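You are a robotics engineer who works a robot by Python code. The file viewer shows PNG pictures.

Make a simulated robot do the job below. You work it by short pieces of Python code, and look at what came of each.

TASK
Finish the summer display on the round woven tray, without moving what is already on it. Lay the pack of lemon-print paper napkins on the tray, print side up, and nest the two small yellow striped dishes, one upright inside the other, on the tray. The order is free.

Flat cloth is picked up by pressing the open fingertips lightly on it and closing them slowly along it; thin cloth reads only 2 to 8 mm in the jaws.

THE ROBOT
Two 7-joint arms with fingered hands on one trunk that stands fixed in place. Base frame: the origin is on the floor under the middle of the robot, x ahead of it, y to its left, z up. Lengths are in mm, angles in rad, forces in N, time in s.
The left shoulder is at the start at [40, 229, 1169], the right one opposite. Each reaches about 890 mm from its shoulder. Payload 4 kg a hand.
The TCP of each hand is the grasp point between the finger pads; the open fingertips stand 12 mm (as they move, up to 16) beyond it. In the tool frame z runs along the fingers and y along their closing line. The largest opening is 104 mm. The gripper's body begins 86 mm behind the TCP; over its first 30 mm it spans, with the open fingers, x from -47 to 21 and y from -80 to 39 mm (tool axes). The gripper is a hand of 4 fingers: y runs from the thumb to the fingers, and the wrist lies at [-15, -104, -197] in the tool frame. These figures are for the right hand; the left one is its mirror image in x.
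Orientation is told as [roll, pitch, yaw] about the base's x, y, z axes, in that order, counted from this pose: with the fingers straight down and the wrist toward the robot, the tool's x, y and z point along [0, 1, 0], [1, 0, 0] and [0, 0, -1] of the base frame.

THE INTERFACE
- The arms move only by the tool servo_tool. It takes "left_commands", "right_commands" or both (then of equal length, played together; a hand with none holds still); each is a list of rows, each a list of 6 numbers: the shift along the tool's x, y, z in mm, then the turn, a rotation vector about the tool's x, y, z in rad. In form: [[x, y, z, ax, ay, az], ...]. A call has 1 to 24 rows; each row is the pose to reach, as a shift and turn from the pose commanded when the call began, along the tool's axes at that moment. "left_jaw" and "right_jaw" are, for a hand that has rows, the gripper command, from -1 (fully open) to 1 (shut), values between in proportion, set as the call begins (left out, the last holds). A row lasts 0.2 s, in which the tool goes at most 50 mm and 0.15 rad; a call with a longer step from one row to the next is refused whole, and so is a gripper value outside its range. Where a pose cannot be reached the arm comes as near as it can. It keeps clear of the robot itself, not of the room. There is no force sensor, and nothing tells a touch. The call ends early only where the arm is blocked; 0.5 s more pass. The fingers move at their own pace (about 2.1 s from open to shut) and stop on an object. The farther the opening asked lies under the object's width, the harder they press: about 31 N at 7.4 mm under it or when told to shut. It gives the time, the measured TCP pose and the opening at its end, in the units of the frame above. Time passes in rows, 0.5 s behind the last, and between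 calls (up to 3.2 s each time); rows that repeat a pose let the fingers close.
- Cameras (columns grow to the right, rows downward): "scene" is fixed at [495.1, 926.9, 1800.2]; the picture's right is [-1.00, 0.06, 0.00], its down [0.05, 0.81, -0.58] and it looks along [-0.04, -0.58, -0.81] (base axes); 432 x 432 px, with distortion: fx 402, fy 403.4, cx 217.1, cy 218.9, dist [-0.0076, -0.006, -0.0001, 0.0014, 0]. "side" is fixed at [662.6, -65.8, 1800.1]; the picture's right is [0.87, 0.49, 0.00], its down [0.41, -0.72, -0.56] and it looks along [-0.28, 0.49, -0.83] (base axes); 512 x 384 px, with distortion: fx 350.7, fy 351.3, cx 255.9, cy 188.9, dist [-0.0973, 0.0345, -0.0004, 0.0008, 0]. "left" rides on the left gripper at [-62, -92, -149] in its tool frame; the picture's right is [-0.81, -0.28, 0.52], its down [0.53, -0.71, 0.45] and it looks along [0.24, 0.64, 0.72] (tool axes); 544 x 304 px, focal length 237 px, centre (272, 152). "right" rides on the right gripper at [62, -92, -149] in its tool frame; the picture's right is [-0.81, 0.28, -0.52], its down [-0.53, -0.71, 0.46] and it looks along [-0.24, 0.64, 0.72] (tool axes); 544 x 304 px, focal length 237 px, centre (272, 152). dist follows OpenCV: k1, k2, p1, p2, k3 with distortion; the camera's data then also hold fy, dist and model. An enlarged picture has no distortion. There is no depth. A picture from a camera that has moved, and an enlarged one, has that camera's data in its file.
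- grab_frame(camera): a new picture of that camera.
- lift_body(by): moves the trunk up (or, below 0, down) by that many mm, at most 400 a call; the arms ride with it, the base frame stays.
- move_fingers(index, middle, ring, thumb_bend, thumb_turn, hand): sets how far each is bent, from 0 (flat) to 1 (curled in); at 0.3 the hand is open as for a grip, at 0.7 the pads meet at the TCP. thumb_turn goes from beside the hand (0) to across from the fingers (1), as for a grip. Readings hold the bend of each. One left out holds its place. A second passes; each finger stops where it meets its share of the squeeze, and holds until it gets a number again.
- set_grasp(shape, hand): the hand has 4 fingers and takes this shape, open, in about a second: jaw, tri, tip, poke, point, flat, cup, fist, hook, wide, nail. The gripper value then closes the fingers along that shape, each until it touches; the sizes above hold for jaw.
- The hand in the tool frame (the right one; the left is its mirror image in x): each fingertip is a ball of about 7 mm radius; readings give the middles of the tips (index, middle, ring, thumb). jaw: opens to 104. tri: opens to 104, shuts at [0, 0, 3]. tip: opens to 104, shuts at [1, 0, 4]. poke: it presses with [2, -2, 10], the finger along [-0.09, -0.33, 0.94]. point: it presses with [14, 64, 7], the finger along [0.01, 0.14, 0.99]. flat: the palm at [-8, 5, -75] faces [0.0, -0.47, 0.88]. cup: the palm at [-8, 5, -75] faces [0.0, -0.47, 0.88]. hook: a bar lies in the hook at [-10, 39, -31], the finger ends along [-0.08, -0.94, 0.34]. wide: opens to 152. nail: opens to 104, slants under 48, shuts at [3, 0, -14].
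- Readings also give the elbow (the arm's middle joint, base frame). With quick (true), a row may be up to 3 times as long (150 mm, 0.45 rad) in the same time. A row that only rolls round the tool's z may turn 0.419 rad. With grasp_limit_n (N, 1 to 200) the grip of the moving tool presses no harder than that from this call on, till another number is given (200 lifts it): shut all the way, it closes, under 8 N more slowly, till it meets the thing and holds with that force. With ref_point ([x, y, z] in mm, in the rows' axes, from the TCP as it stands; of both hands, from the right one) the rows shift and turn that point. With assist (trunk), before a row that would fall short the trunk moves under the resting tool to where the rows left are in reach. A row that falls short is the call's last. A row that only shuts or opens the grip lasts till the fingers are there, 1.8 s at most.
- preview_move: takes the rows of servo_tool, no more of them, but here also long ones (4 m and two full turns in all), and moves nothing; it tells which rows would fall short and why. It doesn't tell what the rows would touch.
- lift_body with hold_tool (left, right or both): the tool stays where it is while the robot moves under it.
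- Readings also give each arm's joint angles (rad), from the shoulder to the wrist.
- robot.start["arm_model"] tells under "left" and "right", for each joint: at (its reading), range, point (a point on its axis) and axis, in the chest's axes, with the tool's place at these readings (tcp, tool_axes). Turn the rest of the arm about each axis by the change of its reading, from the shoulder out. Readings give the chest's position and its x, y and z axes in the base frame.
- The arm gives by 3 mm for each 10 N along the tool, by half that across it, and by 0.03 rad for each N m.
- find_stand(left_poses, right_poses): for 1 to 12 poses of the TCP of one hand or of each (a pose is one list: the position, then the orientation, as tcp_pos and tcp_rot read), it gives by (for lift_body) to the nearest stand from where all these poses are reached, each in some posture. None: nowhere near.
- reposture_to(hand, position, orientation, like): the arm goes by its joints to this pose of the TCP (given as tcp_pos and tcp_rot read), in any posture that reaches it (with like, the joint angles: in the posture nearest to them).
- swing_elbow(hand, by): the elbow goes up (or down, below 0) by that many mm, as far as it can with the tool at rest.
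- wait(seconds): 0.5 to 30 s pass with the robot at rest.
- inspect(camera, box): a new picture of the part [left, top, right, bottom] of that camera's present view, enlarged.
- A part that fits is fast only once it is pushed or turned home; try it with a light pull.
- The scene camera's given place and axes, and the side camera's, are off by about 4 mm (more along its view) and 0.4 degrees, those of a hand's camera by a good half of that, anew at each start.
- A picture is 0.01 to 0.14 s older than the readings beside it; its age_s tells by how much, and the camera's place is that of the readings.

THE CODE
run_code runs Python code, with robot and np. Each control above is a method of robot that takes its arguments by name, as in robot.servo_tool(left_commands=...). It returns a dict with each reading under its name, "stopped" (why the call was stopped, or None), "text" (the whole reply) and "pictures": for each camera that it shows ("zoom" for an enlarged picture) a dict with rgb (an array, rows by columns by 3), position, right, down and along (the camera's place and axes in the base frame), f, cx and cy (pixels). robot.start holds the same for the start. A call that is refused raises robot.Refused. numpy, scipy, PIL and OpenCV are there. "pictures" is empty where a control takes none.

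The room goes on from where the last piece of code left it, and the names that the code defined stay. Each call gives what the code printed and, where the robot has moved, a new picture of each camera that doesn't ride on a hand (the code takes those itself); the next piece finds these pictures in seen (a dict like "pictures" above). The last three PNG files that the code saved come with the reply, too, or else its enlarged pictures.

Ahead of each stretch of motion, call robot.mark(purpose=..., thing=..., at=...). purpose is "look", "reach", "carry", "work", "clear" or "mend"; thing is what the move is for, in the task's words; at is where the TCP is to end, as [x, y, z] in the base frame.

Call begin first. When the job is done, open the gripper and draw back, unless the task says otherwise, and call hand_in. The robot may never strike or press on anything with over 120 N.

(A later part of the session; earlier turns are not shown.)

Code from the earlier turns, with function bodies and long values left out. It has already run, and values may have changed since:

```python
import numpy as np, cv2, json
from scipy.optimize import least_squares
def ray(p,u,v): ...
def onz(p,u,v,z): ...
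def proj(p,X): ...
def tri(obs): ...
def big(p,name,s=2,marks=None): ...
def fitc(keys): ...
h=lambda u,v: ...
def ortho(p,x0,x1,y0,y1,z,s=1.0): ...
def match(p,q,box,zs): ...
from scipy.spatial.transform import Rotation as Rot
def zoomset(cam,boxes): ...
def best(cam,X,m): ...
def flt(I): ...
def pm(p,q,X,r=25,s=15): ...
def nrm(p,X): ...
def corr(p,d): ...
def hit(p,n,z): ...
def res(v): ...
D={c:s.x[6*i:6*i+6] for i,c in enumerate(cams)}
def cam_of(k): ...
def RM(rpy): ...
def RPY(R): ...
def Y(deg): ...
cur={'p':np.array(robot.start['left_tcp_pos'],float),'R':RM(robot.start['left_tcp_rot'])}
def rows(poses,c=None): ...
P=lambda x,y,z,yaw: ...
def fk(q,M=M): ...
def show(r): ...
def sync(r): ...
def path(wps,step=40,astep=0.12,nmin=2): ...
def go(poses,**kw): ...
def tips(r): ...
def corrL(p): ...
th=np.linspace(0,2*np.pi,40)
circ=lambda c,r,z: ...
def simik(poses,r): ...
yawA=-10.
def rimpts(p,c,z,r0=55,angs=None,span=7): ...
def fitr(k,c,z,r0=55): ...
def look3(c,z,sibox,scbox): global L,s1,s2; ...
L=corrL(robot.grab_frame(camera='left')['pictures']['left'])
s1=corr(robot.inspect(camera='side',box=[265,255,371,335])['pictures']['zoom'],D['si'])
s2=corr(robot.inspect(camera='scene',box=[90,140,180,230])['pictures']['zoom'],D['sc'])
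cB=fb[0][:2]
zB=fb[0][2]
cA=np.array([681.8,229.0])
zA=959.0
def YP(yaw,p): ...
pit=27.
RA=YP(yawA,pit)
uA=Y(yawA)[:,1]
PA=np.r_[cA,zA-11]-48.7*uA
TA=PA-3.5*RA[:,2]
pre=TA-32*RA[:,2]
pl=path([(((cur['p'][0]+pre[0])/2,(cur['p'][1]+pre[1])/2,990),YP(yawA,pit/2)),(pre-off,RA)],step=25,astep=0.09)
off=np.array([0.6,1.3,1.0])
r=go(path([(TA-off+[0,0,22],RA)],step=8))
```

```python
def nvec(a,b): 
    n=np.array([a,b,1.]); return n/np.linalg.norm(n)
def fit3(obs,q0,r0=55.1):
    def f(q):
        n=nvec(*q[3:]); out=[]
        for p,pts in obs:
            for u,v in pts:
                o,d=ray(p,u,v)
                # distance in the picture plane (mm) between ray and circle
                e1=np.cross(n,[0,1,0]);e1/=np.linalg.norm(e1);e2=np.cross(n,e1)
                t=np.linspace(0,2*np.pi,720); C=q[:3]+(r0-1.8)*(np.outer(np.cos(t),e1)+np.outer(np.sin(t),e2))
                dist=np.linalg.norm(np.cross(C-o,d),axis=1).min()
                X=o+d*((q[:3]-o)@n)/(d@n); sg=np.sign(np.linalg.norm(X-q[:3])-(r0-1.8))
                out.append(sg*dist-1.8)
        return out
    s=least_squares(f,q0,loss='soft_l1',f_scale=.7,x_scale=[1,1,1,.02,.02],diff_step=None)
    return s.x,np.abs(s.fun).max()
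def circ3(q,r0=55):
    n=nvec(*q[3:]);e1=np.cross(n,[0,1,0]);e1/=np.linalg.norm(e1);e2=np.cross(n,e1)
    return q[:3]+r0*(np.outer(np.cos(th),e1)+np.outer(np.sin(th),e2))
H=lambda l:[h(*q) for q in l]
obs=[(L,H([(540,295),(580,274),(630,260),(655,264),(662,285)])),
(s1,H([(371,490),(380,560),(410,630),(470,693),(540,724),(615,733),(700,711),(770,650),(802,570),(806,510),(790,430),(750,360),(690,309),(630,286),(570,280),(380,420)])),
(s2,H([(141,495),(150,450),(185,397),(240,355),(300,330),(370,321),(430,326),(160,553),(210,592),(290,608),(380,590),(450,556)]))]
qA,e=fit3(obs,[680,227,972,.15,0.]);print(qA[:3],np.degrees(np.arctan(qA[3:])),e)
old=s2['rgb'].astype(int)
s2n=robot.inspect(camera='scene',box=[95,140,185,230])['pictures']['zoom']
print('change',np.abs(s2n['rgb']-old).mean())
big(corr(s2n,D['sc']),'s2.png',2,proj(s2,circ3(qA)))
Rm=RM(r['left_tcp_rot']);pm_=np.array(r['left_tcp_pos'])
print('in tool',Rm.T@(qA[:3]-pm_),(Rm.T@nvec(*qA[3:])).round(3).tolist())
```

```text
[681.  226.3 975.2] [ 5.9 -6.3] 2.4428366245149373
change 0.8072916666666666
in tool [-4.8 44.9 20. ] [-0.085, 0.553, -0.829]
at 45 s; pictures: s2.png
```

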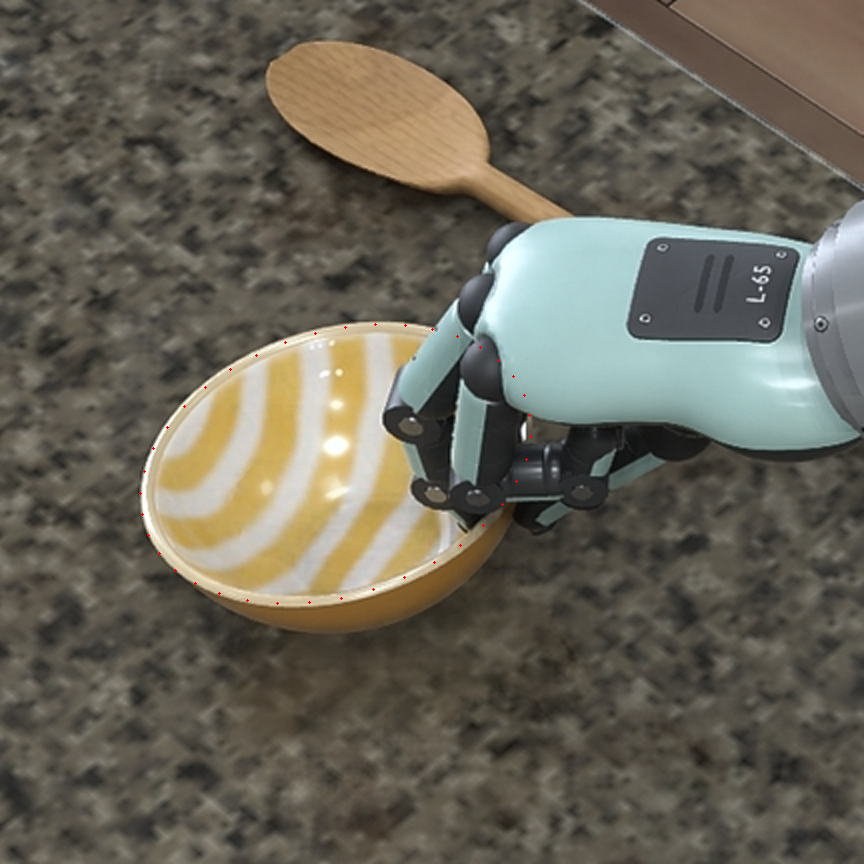

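```python
dT=Rm.T@(qA[:3]-pm_); nT=Rm.T@nvec(*qA[3:])
def hand_for(c,yaw,lean_deg,dT,nT):
    Rb=YP(yaw,pit); u=Y(yaw)[:,1]
    n=np.array([0,0,1.])*np.cos(np.radians(lean_deg))+u*np.sin(np.radians(lean_deg))
    a=np.cross(Rb@nT,n); Rn=Rot.from_rotvec(a/np.linalg.norm(a)*np.arcsin(np.linalg.norm(a))).as_matrix()@Rb
    return np.array(c)-Rn@dT,Rn
yawB=12.
fin=hand_for([cB[0],cB[1],zB+17],yawB,2,dT,nT); print(fin[0],np.degrees(RPY(fin[1])))
robot.mark(purpose='carry',thing='small yellow striped dish',at=[float(v) for v in fin[0]])
r=robot.lift_body(by=58);show(r);sync(r)
hov=hand_for([cB[0],cB[1],zB+52],yawB,2,dT,nT)
mid=hand_for([603,520,1036],7,3,dT,nT)
pl=path([mid,hov],step=30,astep=0.08)
pv=robot.preview_move(left_commands=rows(pl+[fin]))['text'];print(len(pl),pv)
assert pv.startswith('every row')
r=go(pl)
if r['stopped']: sync(r)
print(tips(r))
look3(cB,zB,[295,130,395,205],[115,265,215,365])
```

```text
[533.9 592.  979.6] [ -5.8 -31.6  15. ]
stopped None t 46.4
  left_tcp_pos [633.7, 238.0, 1029.5]
  left_tcp_rot [0.006, -0.468, -0.17]
  left_width 0.0
  left_bend [0.7, 0.7, 1.0, 0.71, 1.0]
  left_fingertips [[-9.0, 4.9, 3.8], [9.9, 6.7, 4.4], [25.5, -4.4, -65.0], [1.2, -5.8, 1.8]]
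  left_joint angles [0.925, 1.005, -1.131, 1.951, 0.288, -0.819, 1.086]
  left_elbow [213.8, 506.0, 1172.6]
  right_tcp_pos [380.0, 54.6, 1350.7]
  chest position [18.6, -0.4, 1288.3]
14 every row is in reach
left fingertips at the last pose, as now bent (base frame): [[543.0, 585.0, 978.0], [540.0, 604.0, 978.0], [492.0, 614.0, 1029.0], [531.0, 592.0, 973.0]]
stopped None t 49.7
  left_tcp_pos [534.5, 592.9, 1013.3]
  left_tcp_rot [-0.103, -0.547, 0.257]
  left_width 0.0
  left_bend [0.7, 0.7, 1.0, 0.71, 1.0]
  left_fingertips [[-8.3, 5.7, 3.9], [9.1, 6.4, 3.2], [25.5, -4.4, -65.0], [-0.5, -6.0, 2.0]]
  left_joint angles [0.454, 1.644, -0.998, 1.717, -0.604, -0.304, 2.377]
  left_elbow [56.5, 574.6, 1291.6]
  right_tcp_pos [379.8, 54.1, 1352.7]
  chest position [18.4, -0.4, 1288.1]
  err [ 0.6  0.9 -1.3]
[[ 542.9  586.2 1013.7]
 [ 539.6  603.3 1013.1]
 [ 491.5  614.7 1064. ]
 [ 530.7  591.2 1008.5]]
at 50 s; pictures: scene, side, l1.png, s1.png, s2.png
```

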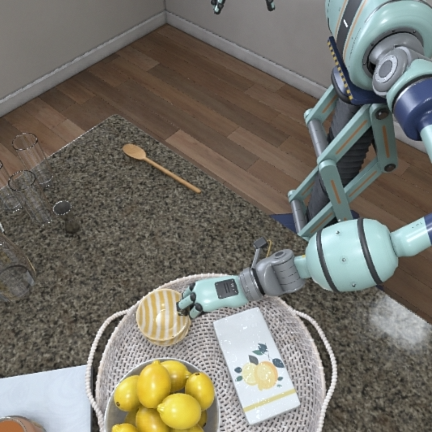

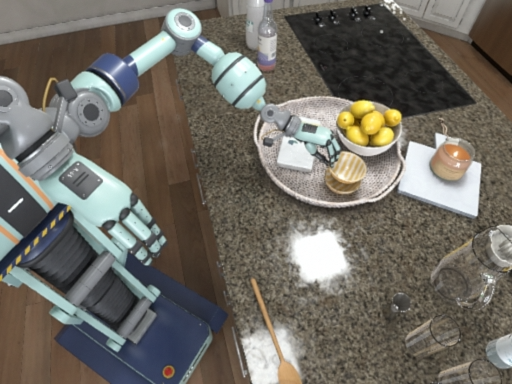

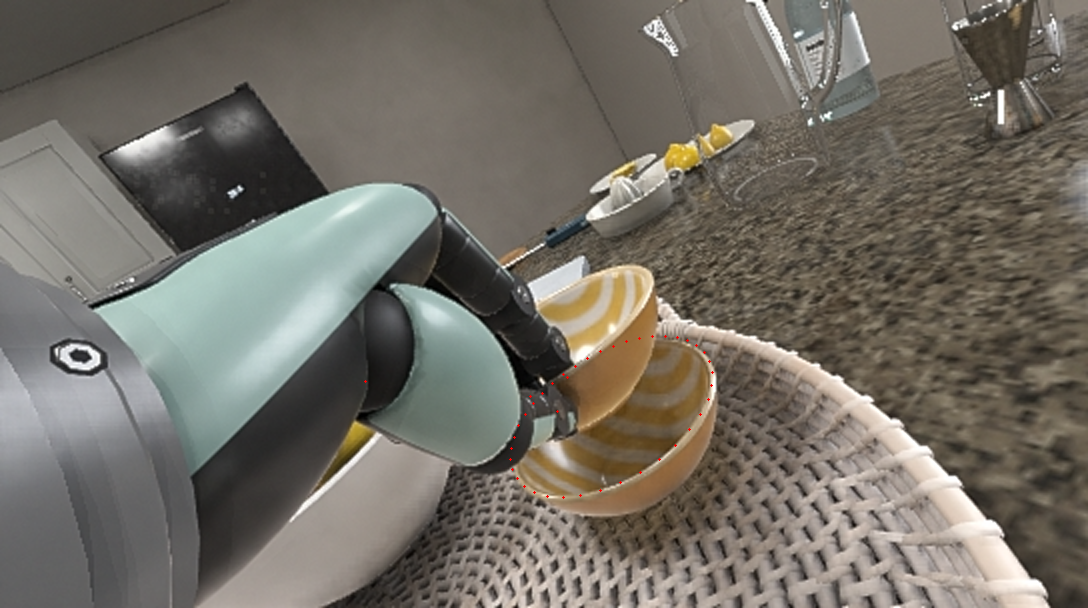

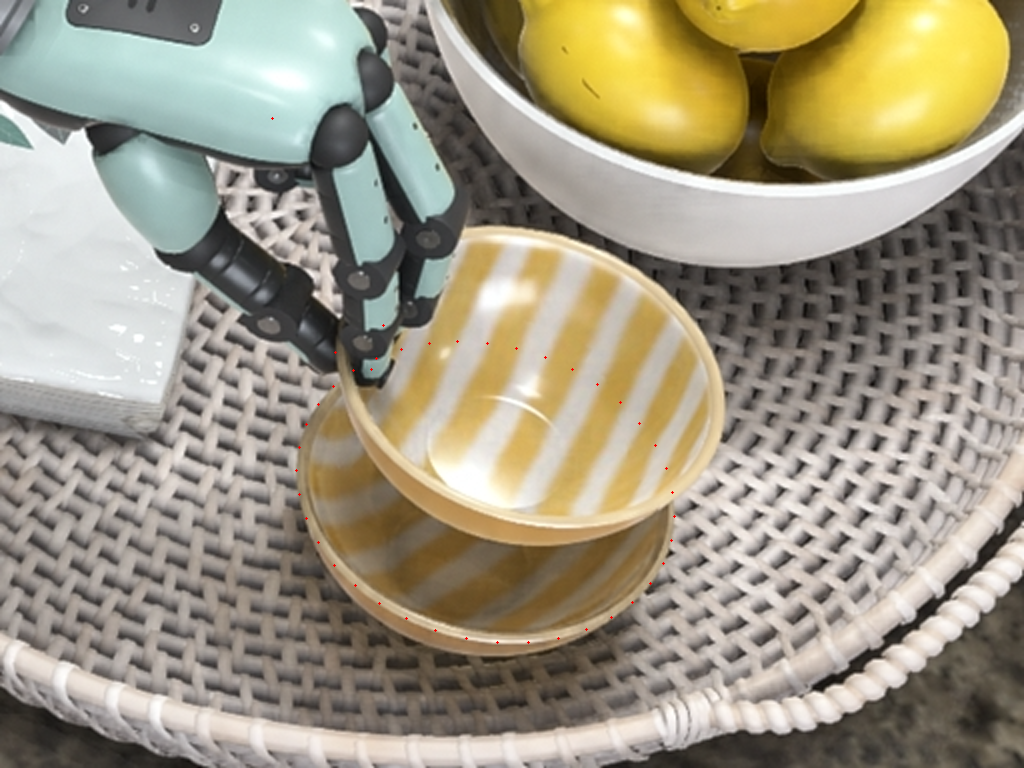

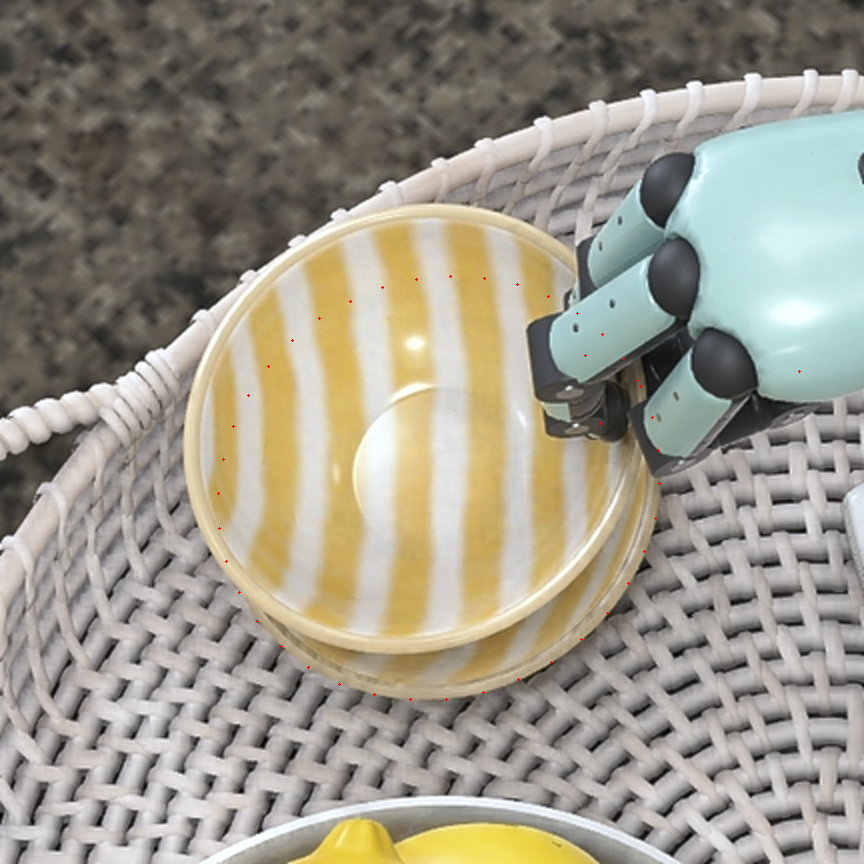

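```python
Lz=corrL(robot.inspect(camera='left',box=[215,120,405,270])['pictures']['zoom'])
obsA=[(L,H([(540,301),(580,279),(625,265),(648,267),(655,285)])),
(s1,H([(480,226),(540,229),(600,249),(660,291),(705,347),(724,405),(715,460),(680,497),(640,518),(570,530),(500,520),(430,489),(375,441),(346,390)])),
(s2,H([(184,440),(196,370),(235,295),(295,241),(360,213),(430,204),(500,215),(555,240),(195,515),(235,590),(300,637),(380,652),(460,641),(540,606),(600,547),(635,480)]))]
obsB=[(L,H([(712,358),(718,385),(516,475),(690,339)])),
(s1,H([(299,470),(306,425),(325,395),(305,520),(674,525),(660,572),(625,608),(575,636),(510,646),(440,635),(380,607),(335,568)])),
(s2,H([(280,645),(340,684),(420,700),(500,688),(570,652),(630,585),(657,515)]))]
qA,e=fit3(obsA,[582,598,1020,.03,0.]);print('A',qA[:3],np.degrees(np.arctan(qA[3:])),e)
qB,e=fit3(obsB,[582,598,969,.0,0.]);print('B',qB[:3],np.degrees(np.arctan(qB[3:])),e)
Rm=RM(r['left_tcp_rot']);pm_=np.array(r['left_tcp_pos'])
print('in tool',Rm.T@(qA[:3]-pm_),(Rm.T@nvec(*qA[3:])).round(3).tolist())
big(Lz,'l1.png',3,np.vstack([proj(Lz,circ3(qA)),proj(Lz,circ3(qB)),proj(Lz,tips(r))]))
s3=corr(robot.inspect(camera='side',box=[305,145,357,184])['pictures']['zoom'],D['si'])
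big(s3,'s1.png',2,np.vstack([proj(s3,circ3(qA)),proj(s3,circ3(qB)),proj(s3,tips(r))]))
```

```text
A [ 583.5  602.6 1018.9] [4.2 3. ] 1.817452759545232
B [582.6 597.4 968.8] [-0.2  1.1] 2.0129259935348713
in tool [-0.9 45.5 21.3] [-0.05, 0.59, -0.806]
at 50 s; pictures: l1.png, s1.png
```

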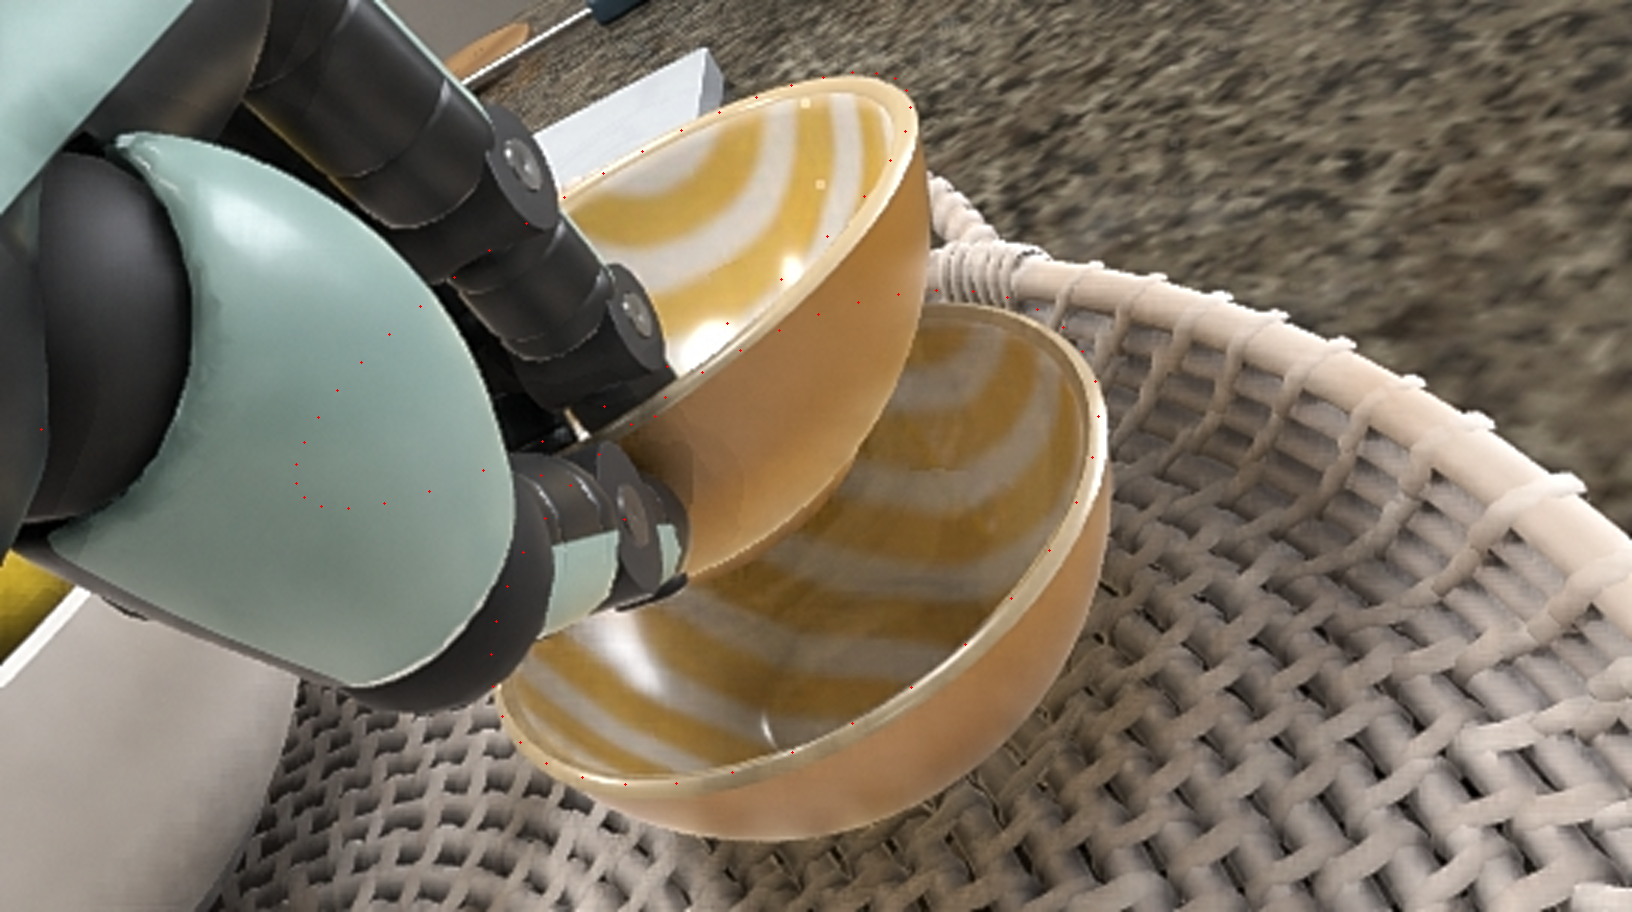

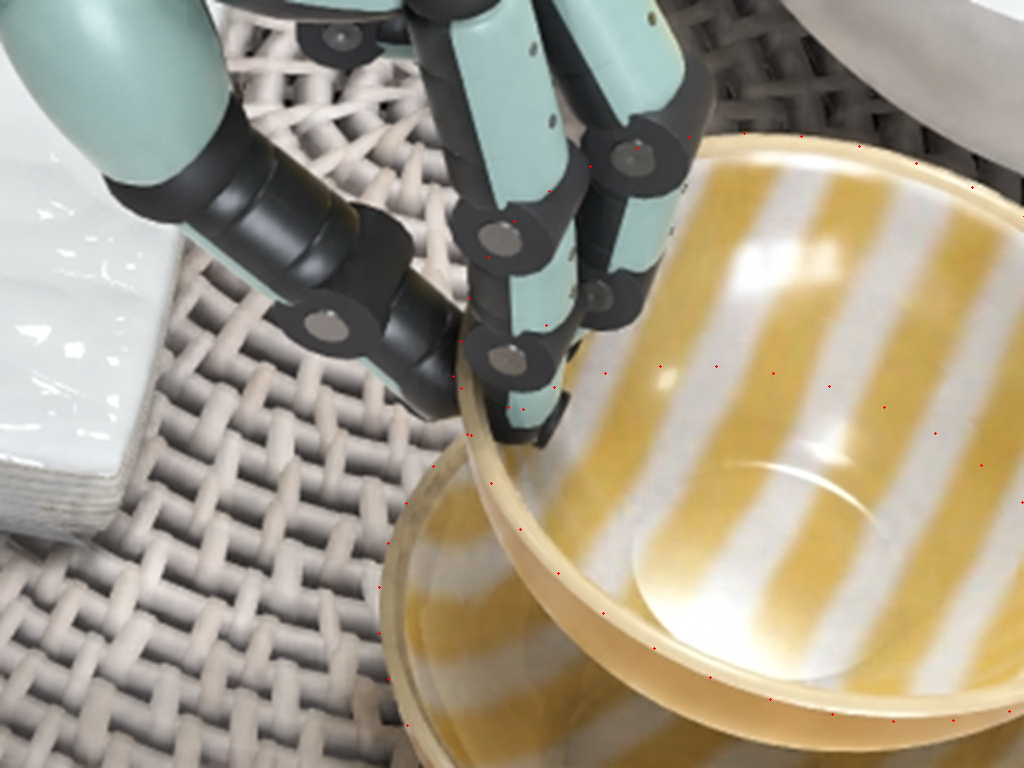

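```python
h3=lambda u,v:((u+.5)/3-.5,(v+.5)/3-.5)
# thumb ball: tangent to its outline in both pictures
sL=[h3(*q) for q in [(690,535),(686,510),(672,488),(688,560),(680,588),(650,601),(620,610)]]
sS=[h(*q) for q in [(403,398),(420,414),(436,420),(455,416)]]
def dist(p,uv,X):
    o,d=ray(p,*uv); return np.linalg.norm(np.cross(X-o,d))
for rad in (7,8,9):
    s_=least_squares(lambda X:[dist(Lz,q,X)-rad for q in sL[:1]+sL[3:6]]+[dist(s3,q,X)-rad for q in sS],[528,591,1006])
    print(rad,s_.x,np.abs(s_.fun).max())
print('IP joint cap',tri([(Lz,*h3(630,514)),(s3,*h(325,325))]))
prof=np.array([(0,55),(4,53.6),(10,51),(16,48.3),(20,45.9),(24,43.3),(28,40),(32,35.4),(36,29.7),(38,25),(41,23)])
inner=np.array([(-1.5,53),(0,51.3),(4,49.8),(10,47.2),(16,44.2),(20,41.7),(24,38.5),(28,34.2),(32,27.5),(34,20)])
for tilt in (0,3,5,8):
  for sh in (0,-2,-4):
    for dzc in np.arange(30,5,-.5):
        t=np.radians(tilt); ok=True
        dd=np.linspace(0,41,80); rr=np.interp(dd,prof[:,0],prof[:,1])
        for sg in(1,-1):
            x=sh+sg*rr*np.cos(t)-dd*np.sin(t); z=dzc-sg*rr*np.sin(t)-dd*np.cos(t)
            m=z<1.5
            if (np.abs(x[m])>np.interp(-z[m],inner[:,0],inner[:,1])).any() or (z<-34).any(): ok=False
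        if not ok: break
    print(tilt,sh,dzc)
```

```text
7 [ 528.3  591.7 1006.3] 1.164557562429211
8 [ 528.1  592.3 1007.3] 1.3230534729740224
9 [ 527.8  592.8 1008.4] 1.4921670591399918
IP joint cap (array([ 512.7,  579.7, 1021. ]), [0.6, 0.6])
0 0 9.0
0 -2 13.5
0 -4 17.5
3 0 10.5
3 -2 12.5
3 -4 16.5
5 0 11.5
5 -2 12.0
5 -4 16.0
8 0 13.0
8 -2 10.5
8 -4 15.0
at 50 s; pictures: none, as the robot has not moved
```

```python
dT=Rm.T@(qA[:3]-pm_); nT=Rm.T@nvec(*qA[3:])
u=Y(yawB)[:,1]
n=np.array([0,0,1.])*np.cos(np.radians(5))+u*np.sin(np.radians(5))
a=np.cross(Rm@nT,n); dR=Rot.from_rotvec(a).as_matrix()
Rn=dR@Rm; cT=np.r_[np.array([582.6,597.6])-1.8*u[:2],990.8]
pn=cT-Rn@dT
pc=cur['p']+(pn-pm_); Rc=dR@cur['R']
print(pn,pc,np.degrees(RPY(Rc)))
pl=path([(pc+[0,0,14],Rc),(pc,Rc)],step=8)
pv=robot.preview_move(left_commands=rows(pl))['text'];print(len(pl),pv)
assert pv.startswith('every row')
robot.mark(purpose='carry',thing='small yellow striped dish',at=[float(v) for v in pn])
r=go(pl)
if r['stopped']: sync(r)
Rm=RM(r['left_tcp_rot']);pm_=np.array(r['left_tcp_pos'])
nn=Rm@nT; qP=np.r_[pm_+Rm@dT,nn[:2]/nn[2]];print(qP[:3],np.degrees(qP[3:]))
Lz=corrL(robot.inspect(camera='left',box=[215,120,405,270])['pictures']['zoom'])
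big(Lz,'l1.png',2,np.vstack([proj(Lz,circ3(qP)),proj(Lz,circ3(qB))]))
s3=corr(robot.inspect(camera='side',box=[305,145,377,199])['pictures']['zoom'],D['si'])
big(s3,'s1.png',2,np.vstack([proj(s3,circ3(qP)),proj(s3,circ3(qB))]))
s2=corr(robot.inspect(camera='scene',box=[128,283,204,359])['pictures']['zoom'],D['sc'])
big(s2,'s2.png',2,np.vstack([proj(s2,circ3(qP)),proj(s2,circ3(qB))]))
```

```text
[531.7 587.9 985.4] [531.1 587.  986.7] [ -3.3 -31.4  13.5]
5 every row is in reach
left fingertips at the last pose, as now bent (base frame): [[540.0, 581.0, 986.0], [536.0, 598.0, 986.0], [489.0, 607.0, 1037.0], [528.0, 586.0, 981.0]]
stopped None t 50.9
  left_tcp_pos [532.0, 587.5, 986.1]
  left_tcp_rot [-0.065, -0.543, 0.237]
  left_width 0.0
  left_bend [0.7, 0.7, 1.0, 0.71, 1.0]
  left_fingertips [[-8.3, 5.7, 3.9], [9.1, 6.4, 3.2], [25.5, -4.4, -65.0], [-0.5, -6.0, 2.0]]
  left_joint angles [0.415, 1.602, -1.002, 1.71, -0.634, -0.354, 2.356]
  left_elbow [61.6, 573.7, 1279.0]
  right_tcp_pos [379.8, 54.2, 1352.7]
  chest position [18.4, -0.3, 1288.1]
  err [ 0.9  0.5 -0.6]
[581.1 597.  991.5] [4.9 1.3]
at 51 s; pictures: scene, side, l1.png, s1.png, s2.png
```

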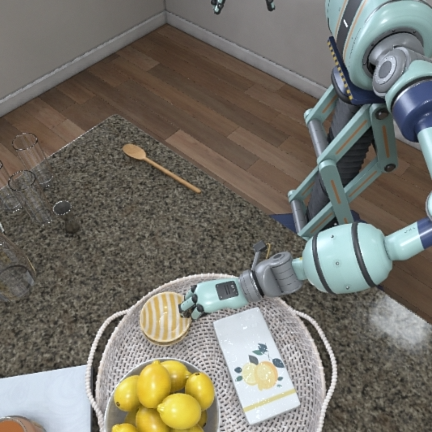

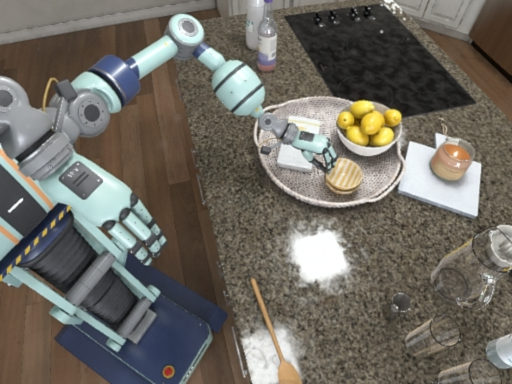

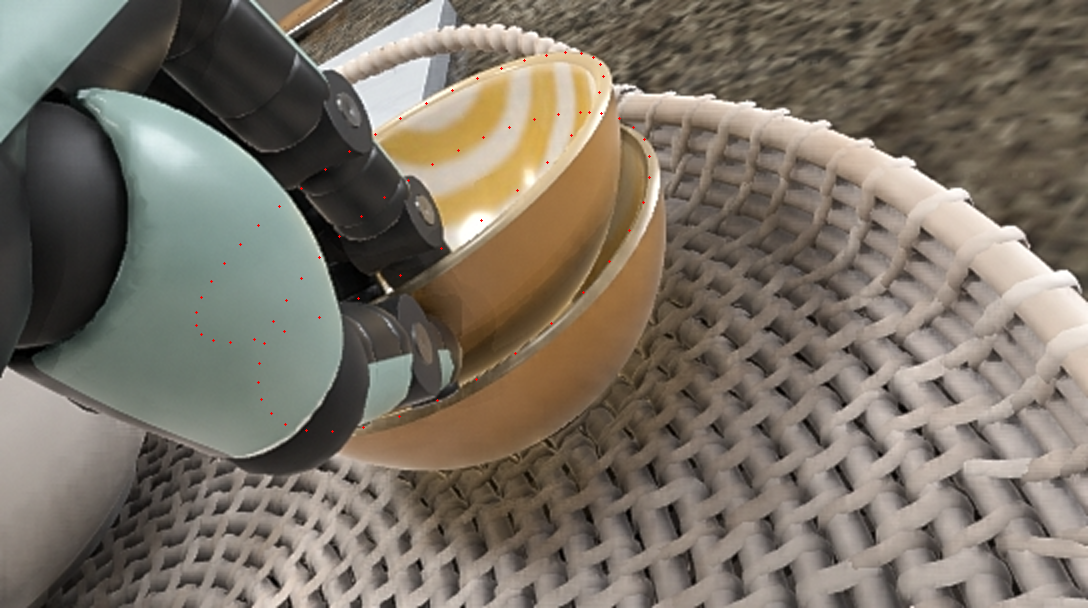

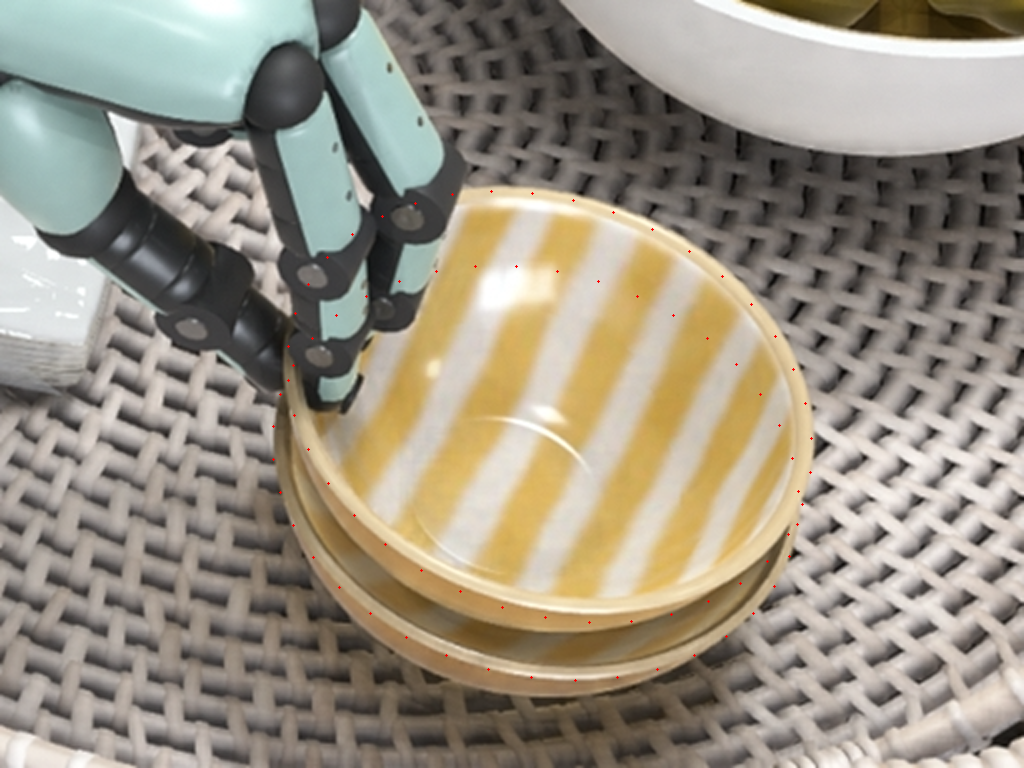

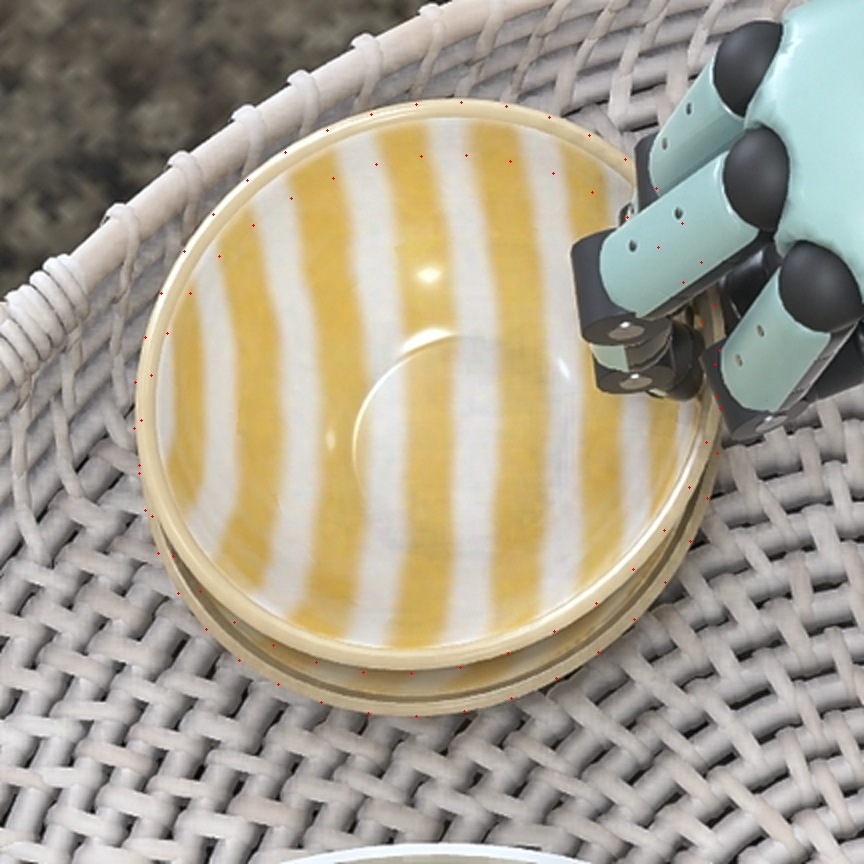

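```python
robot.mark(purpose='clear',thing='small yellow striped dish',at=[float(pm_[0]),float(pm_[1]),float(pm_[2]+1)])
r=go([(cur['p']+[0,0,1.0],cur['R'])]*3,left_jaw=0.66)
print(tips(r))
def look4():
    global Lz,s3,s2
    Lz=corrL(robot.inspect(camera='left',box=[215,120,405,270])['pictures']['zoom'])
    big(Lz,'l1.png',2,proj(Lz,circ3(qB)))
    s3=corr(robot.inspect(camera='side',box=[305,145,377,199])['pictures']['zoom'],D['si'])
    big(s3,'s1.png',2,proj(s3,circ3(qB)))
    s2=corr(robot.inspect(camera='scene',box=[128,283,204,359])['pictures']['zoom'],D['sc'])
    big(s2,'s2.png',2,proj(s2,circ3(qB)))
look4()
```

```text
stopped None t 52.5
  left_tcp_pos [532.2, 587.9, 986.5]
  left_tcp_rot [-0.065, -0.545, 0.237]
  left_width 17.3
  left_bend [0.63, 0.63, 0.95, 0.63, 1.0]
  left_fingertips [[-8.5, 16.4, 3.6], [7.8, 15.9, 4.1], [24.7, -7.3, -55.2], [0.4, -17.3, 2.4]]
  left_joint angles [0.415, 1.602, -1.0, 1.709, -0.641, -0.354, 2.363]
  left_elbow [61.6, 573.7, 1279.0]
  right_tcp_pos [379.6, 54.1, 1352.8]
  chest position [18.2, -0.4, 1288.1]
  err [ 1.1  0.9 -1.2]
[[ 549.4  583.1  992.4]
 [ 546.   599.   990.8]
 [ 492.6  607.4 1028.4]
 [ 519.   585.   975.5]]
at 53 s; pictures: scene, side, l1.png, s1.png, s2.png
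```

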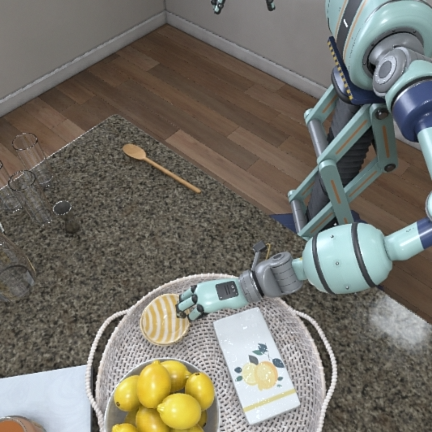

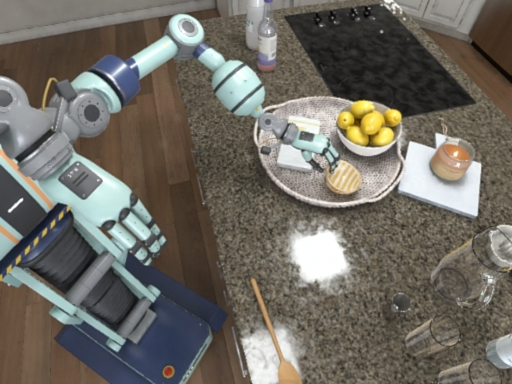

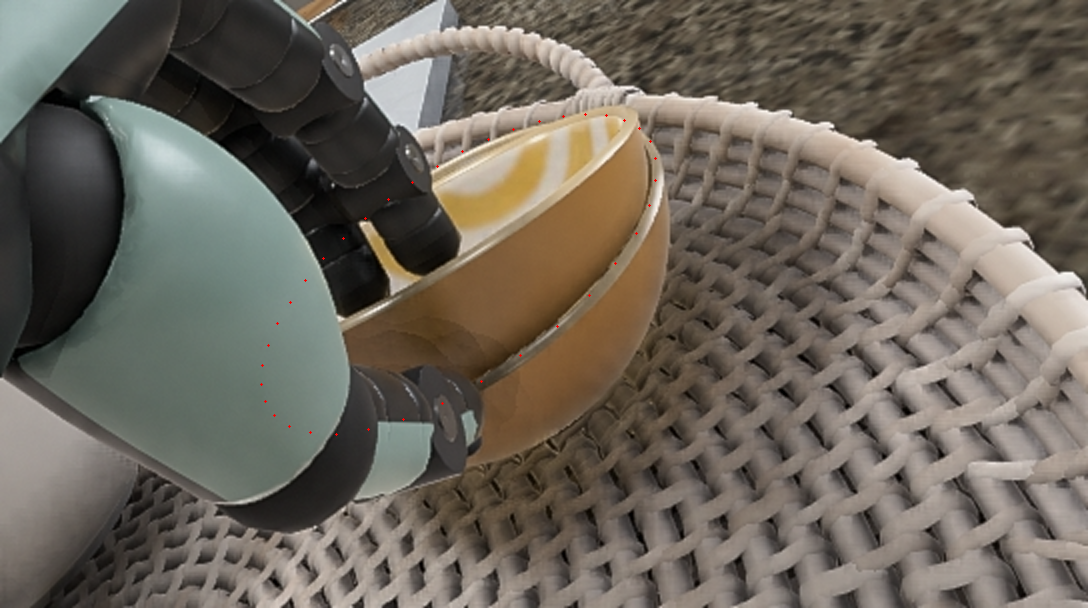

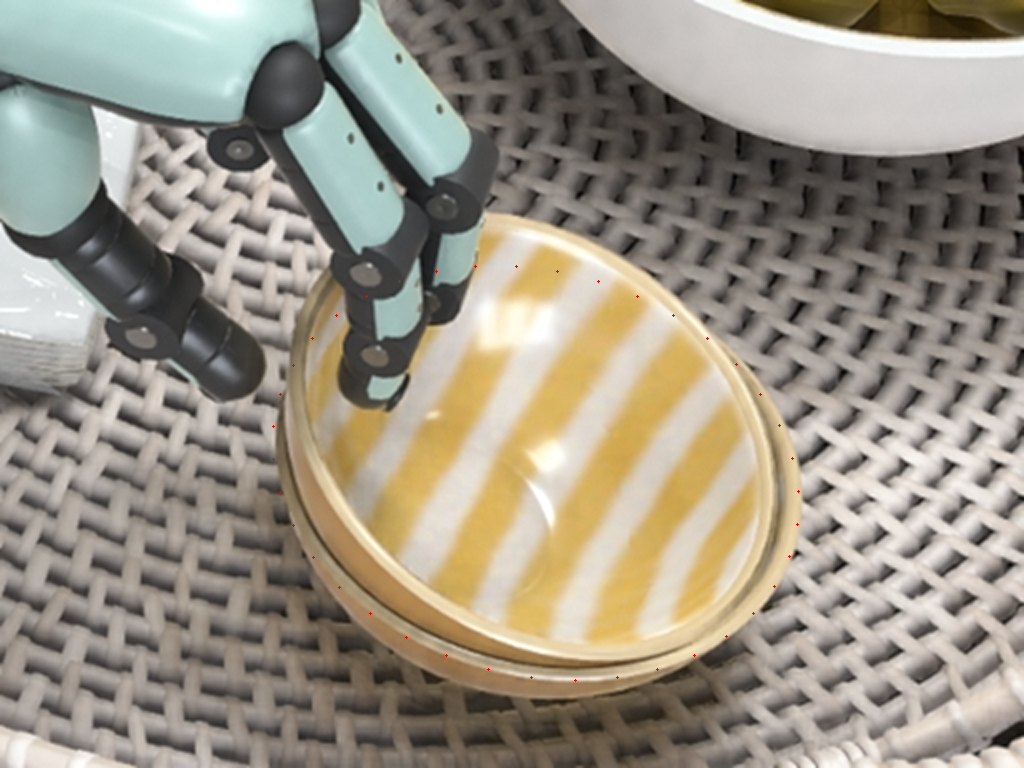

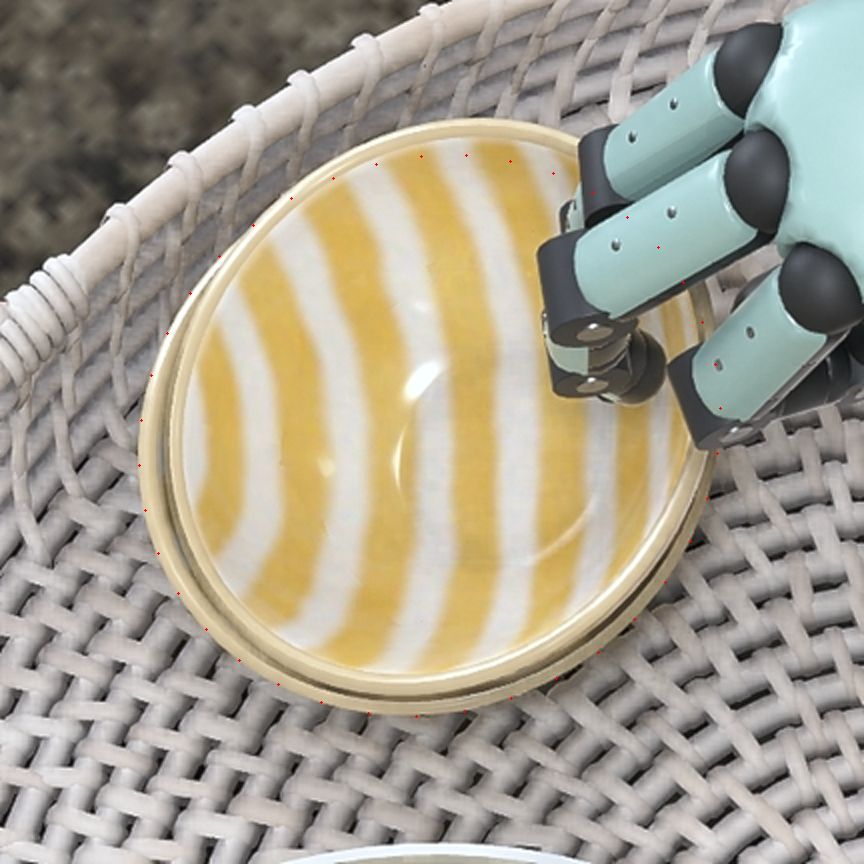

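```python
olds=(Lz['rgb'].astype(int),s3['rgb'].astype(int),s2['rgb'].astype(int))
look4()
print([round(float(np.abs(p['rgb']-o).mean()),2) for p,o in zip((Lz,s3,s2),olds)])
obsA=[(Lz,H([(470,155),(530,127),(590,110),(625,107),(638,115)])),
(s3,H([(500,212),(560,226),(620,258),(680,304),(730,360),(765,430),(774,500),(760,570),(720,620),(660,651),(600,660),(530,652),(450,620),(370,555),(315,475),(291,400),(294,335),(320,280)])),
(s2,H([(169,430),(182,350),(222,275),(280,205),(350,152),(420,124),(490,118),(560,130),(175,520),(205,595),(270,662),(350,693),(430,694),(520,668),(600,620),(660,555),(700,480)]))]
qA,e=fit3(obsA,[578,598,982,.25,0.]);print('A',qA[:3],np.degrees(np.arctan(qA[3:])),e)
obsB=[(Lz,H([(664,180),(655,145)])),
(s3,H([(770,400),(795,450),(802,500),(792,555),(760,610),(710,650),(640,677),(570,683),(480,668),(400,632),(335,578),(290,505),(277,440)])),
(s2,H([(139,460),(148,385),(175,320),(145,520),(175,590),(230,657),(310,701),(410,717),(510,701),(600,655),(670,582),(708,495)]))]
qB2,e=fit3(obsB,[582,598,969,.0,0.]);print('B',qB2[:3],np.degrees(np.arctan(qB2[3:])),e)
C=circ3(qA,53.2);print('highest rim point',C[C[:,2].argmax()])
big(s3,'s1.png',2,np.vstack([proj(s3,circ3(qA)),proj(s3,circ3(qB2))]))
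big(Lz,'l1.png',2,np.vstack([proj(Lz,circ3(qA)),proj(Lz,circ3(qB2))]))
```

```text
[11.97, 0.82, 0.81]
A [579.9 597.1 980.5] [15.2  3.4] 1.4822492577224018
B [582.9 598.  969.2] [1.1 0.2] 1.893556742642559
highest rim point [529.3 588.6 994.7]
at 53 s; pictures: s2.png, s1.png, l1.png
```

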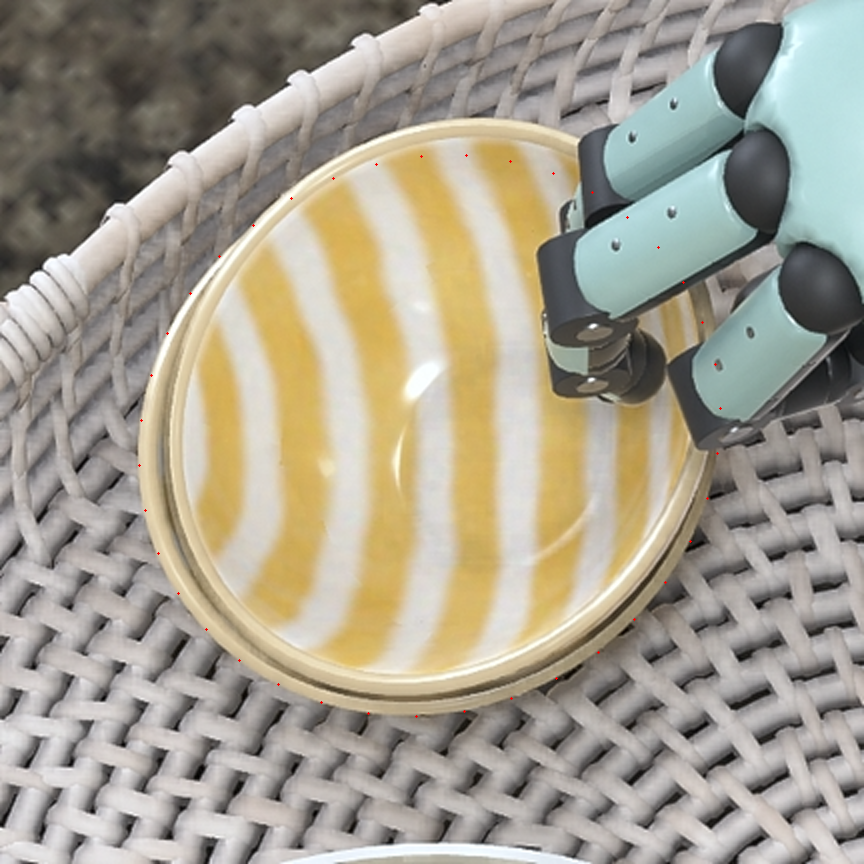

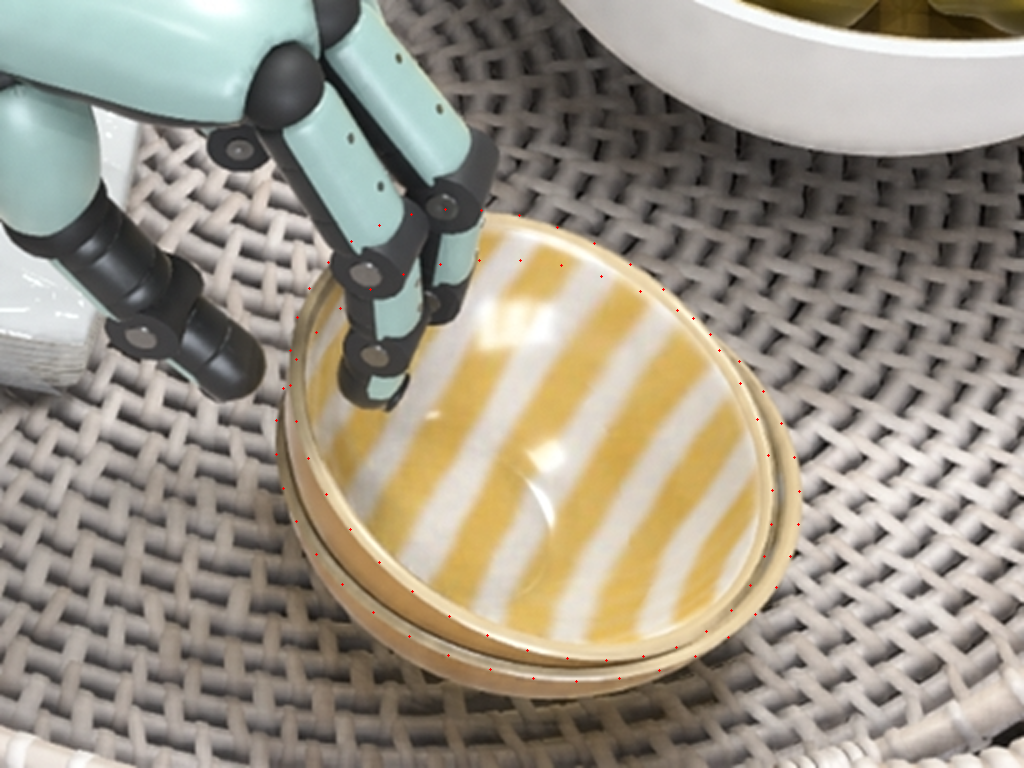

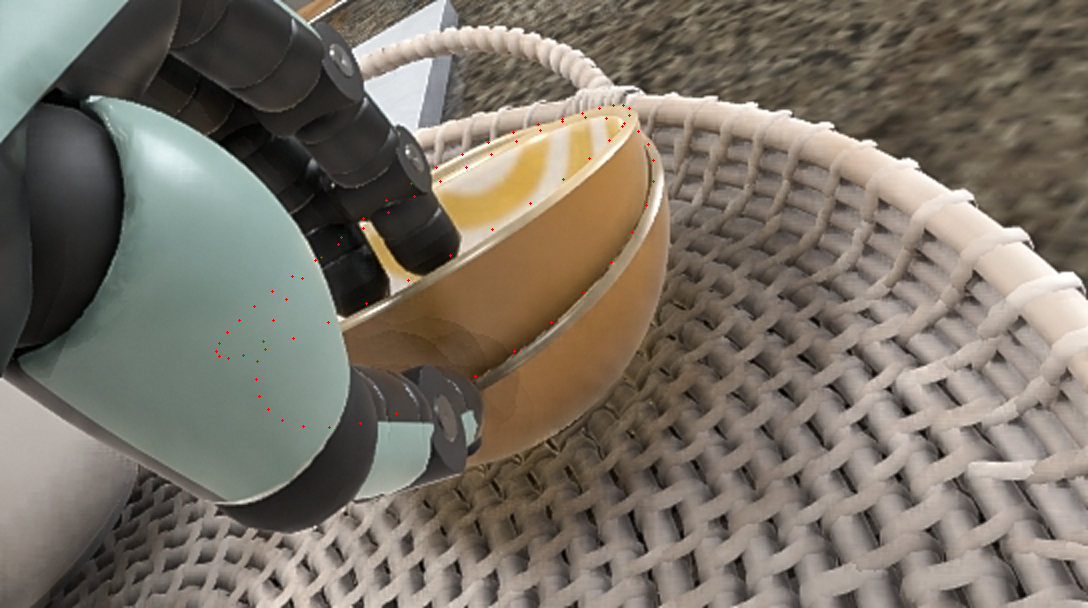

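```python
tb=tips(r)[3]+np.array([-1.5,0.5,-1.2]); p0=cur['p'].copy(); Rk=cur['R']
at=lambda X:p0+np.array(X)-tb
press=lambda z:at([526.2,587.8,z])
robot.mark(purpose='mend',thing='small yellow striped dish, to seat it level in the other',at=[float(v) for v in press(989)])
pl=path([(at([514.5,585,990]),Rk),(at([518,586,1006]),Rk),(press(1006),Rk)],step=12)+[(press(z),Rk) for z in (1002.5,1000,997.5,995.5)]
pv=robot.preview_move(left_commands=rows(pl))['text'];print(len(pl),pv)
assert pv.startswith('every row')
r=go(pl)
if r['stopped']: sync(r)
print(tips(r))
look4()
```

```text
9 every row is in reach
left fingertips at the last pose, as now bent (base frame): [[557.0, 584.0, 1013.0], [554.0, 601.0, 1012.0], [501.0, 610.0, 1050.0], [528.0, 587.0, 996.0]]
stopped None t 54.7
  left_tcp_pos [540.4, 588.5, 1008.8]
  left_tcp_rot [-0.065, -0.545, 0.237]
  left_width 17.6
  left_bend [0.63, 0.63, 0.95, 0.63, 1.0]
  left_fingertips [[-8.5, 16.4, 3.6], [7.8, 15.9, 4.1], [24.7, -7.3, -55.2], [-0.3, -16.3, 3.9]]
  left_joint angles [0.424, 1.618, -0.955, 1.712, -0.504, -0.318, 2.236]
  left_elbow [58.4, 573.6, 1286.3]
  right_tcp_pos [379.9, 52.8, 1353.8]
  chest position [17.0, -0.3, 1286.3]
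  err [ 0.6 -0.9 -0.1]
[[ 557.6  583.7 1014.7]
 [ 554.2  599.6 1013.1]
 [ 500.8  608.  1050.7]
 [ 528.9  585.2  997. ]]
at 55 s; pictures: scene, side, l1.png, s1.png, s2.png
```

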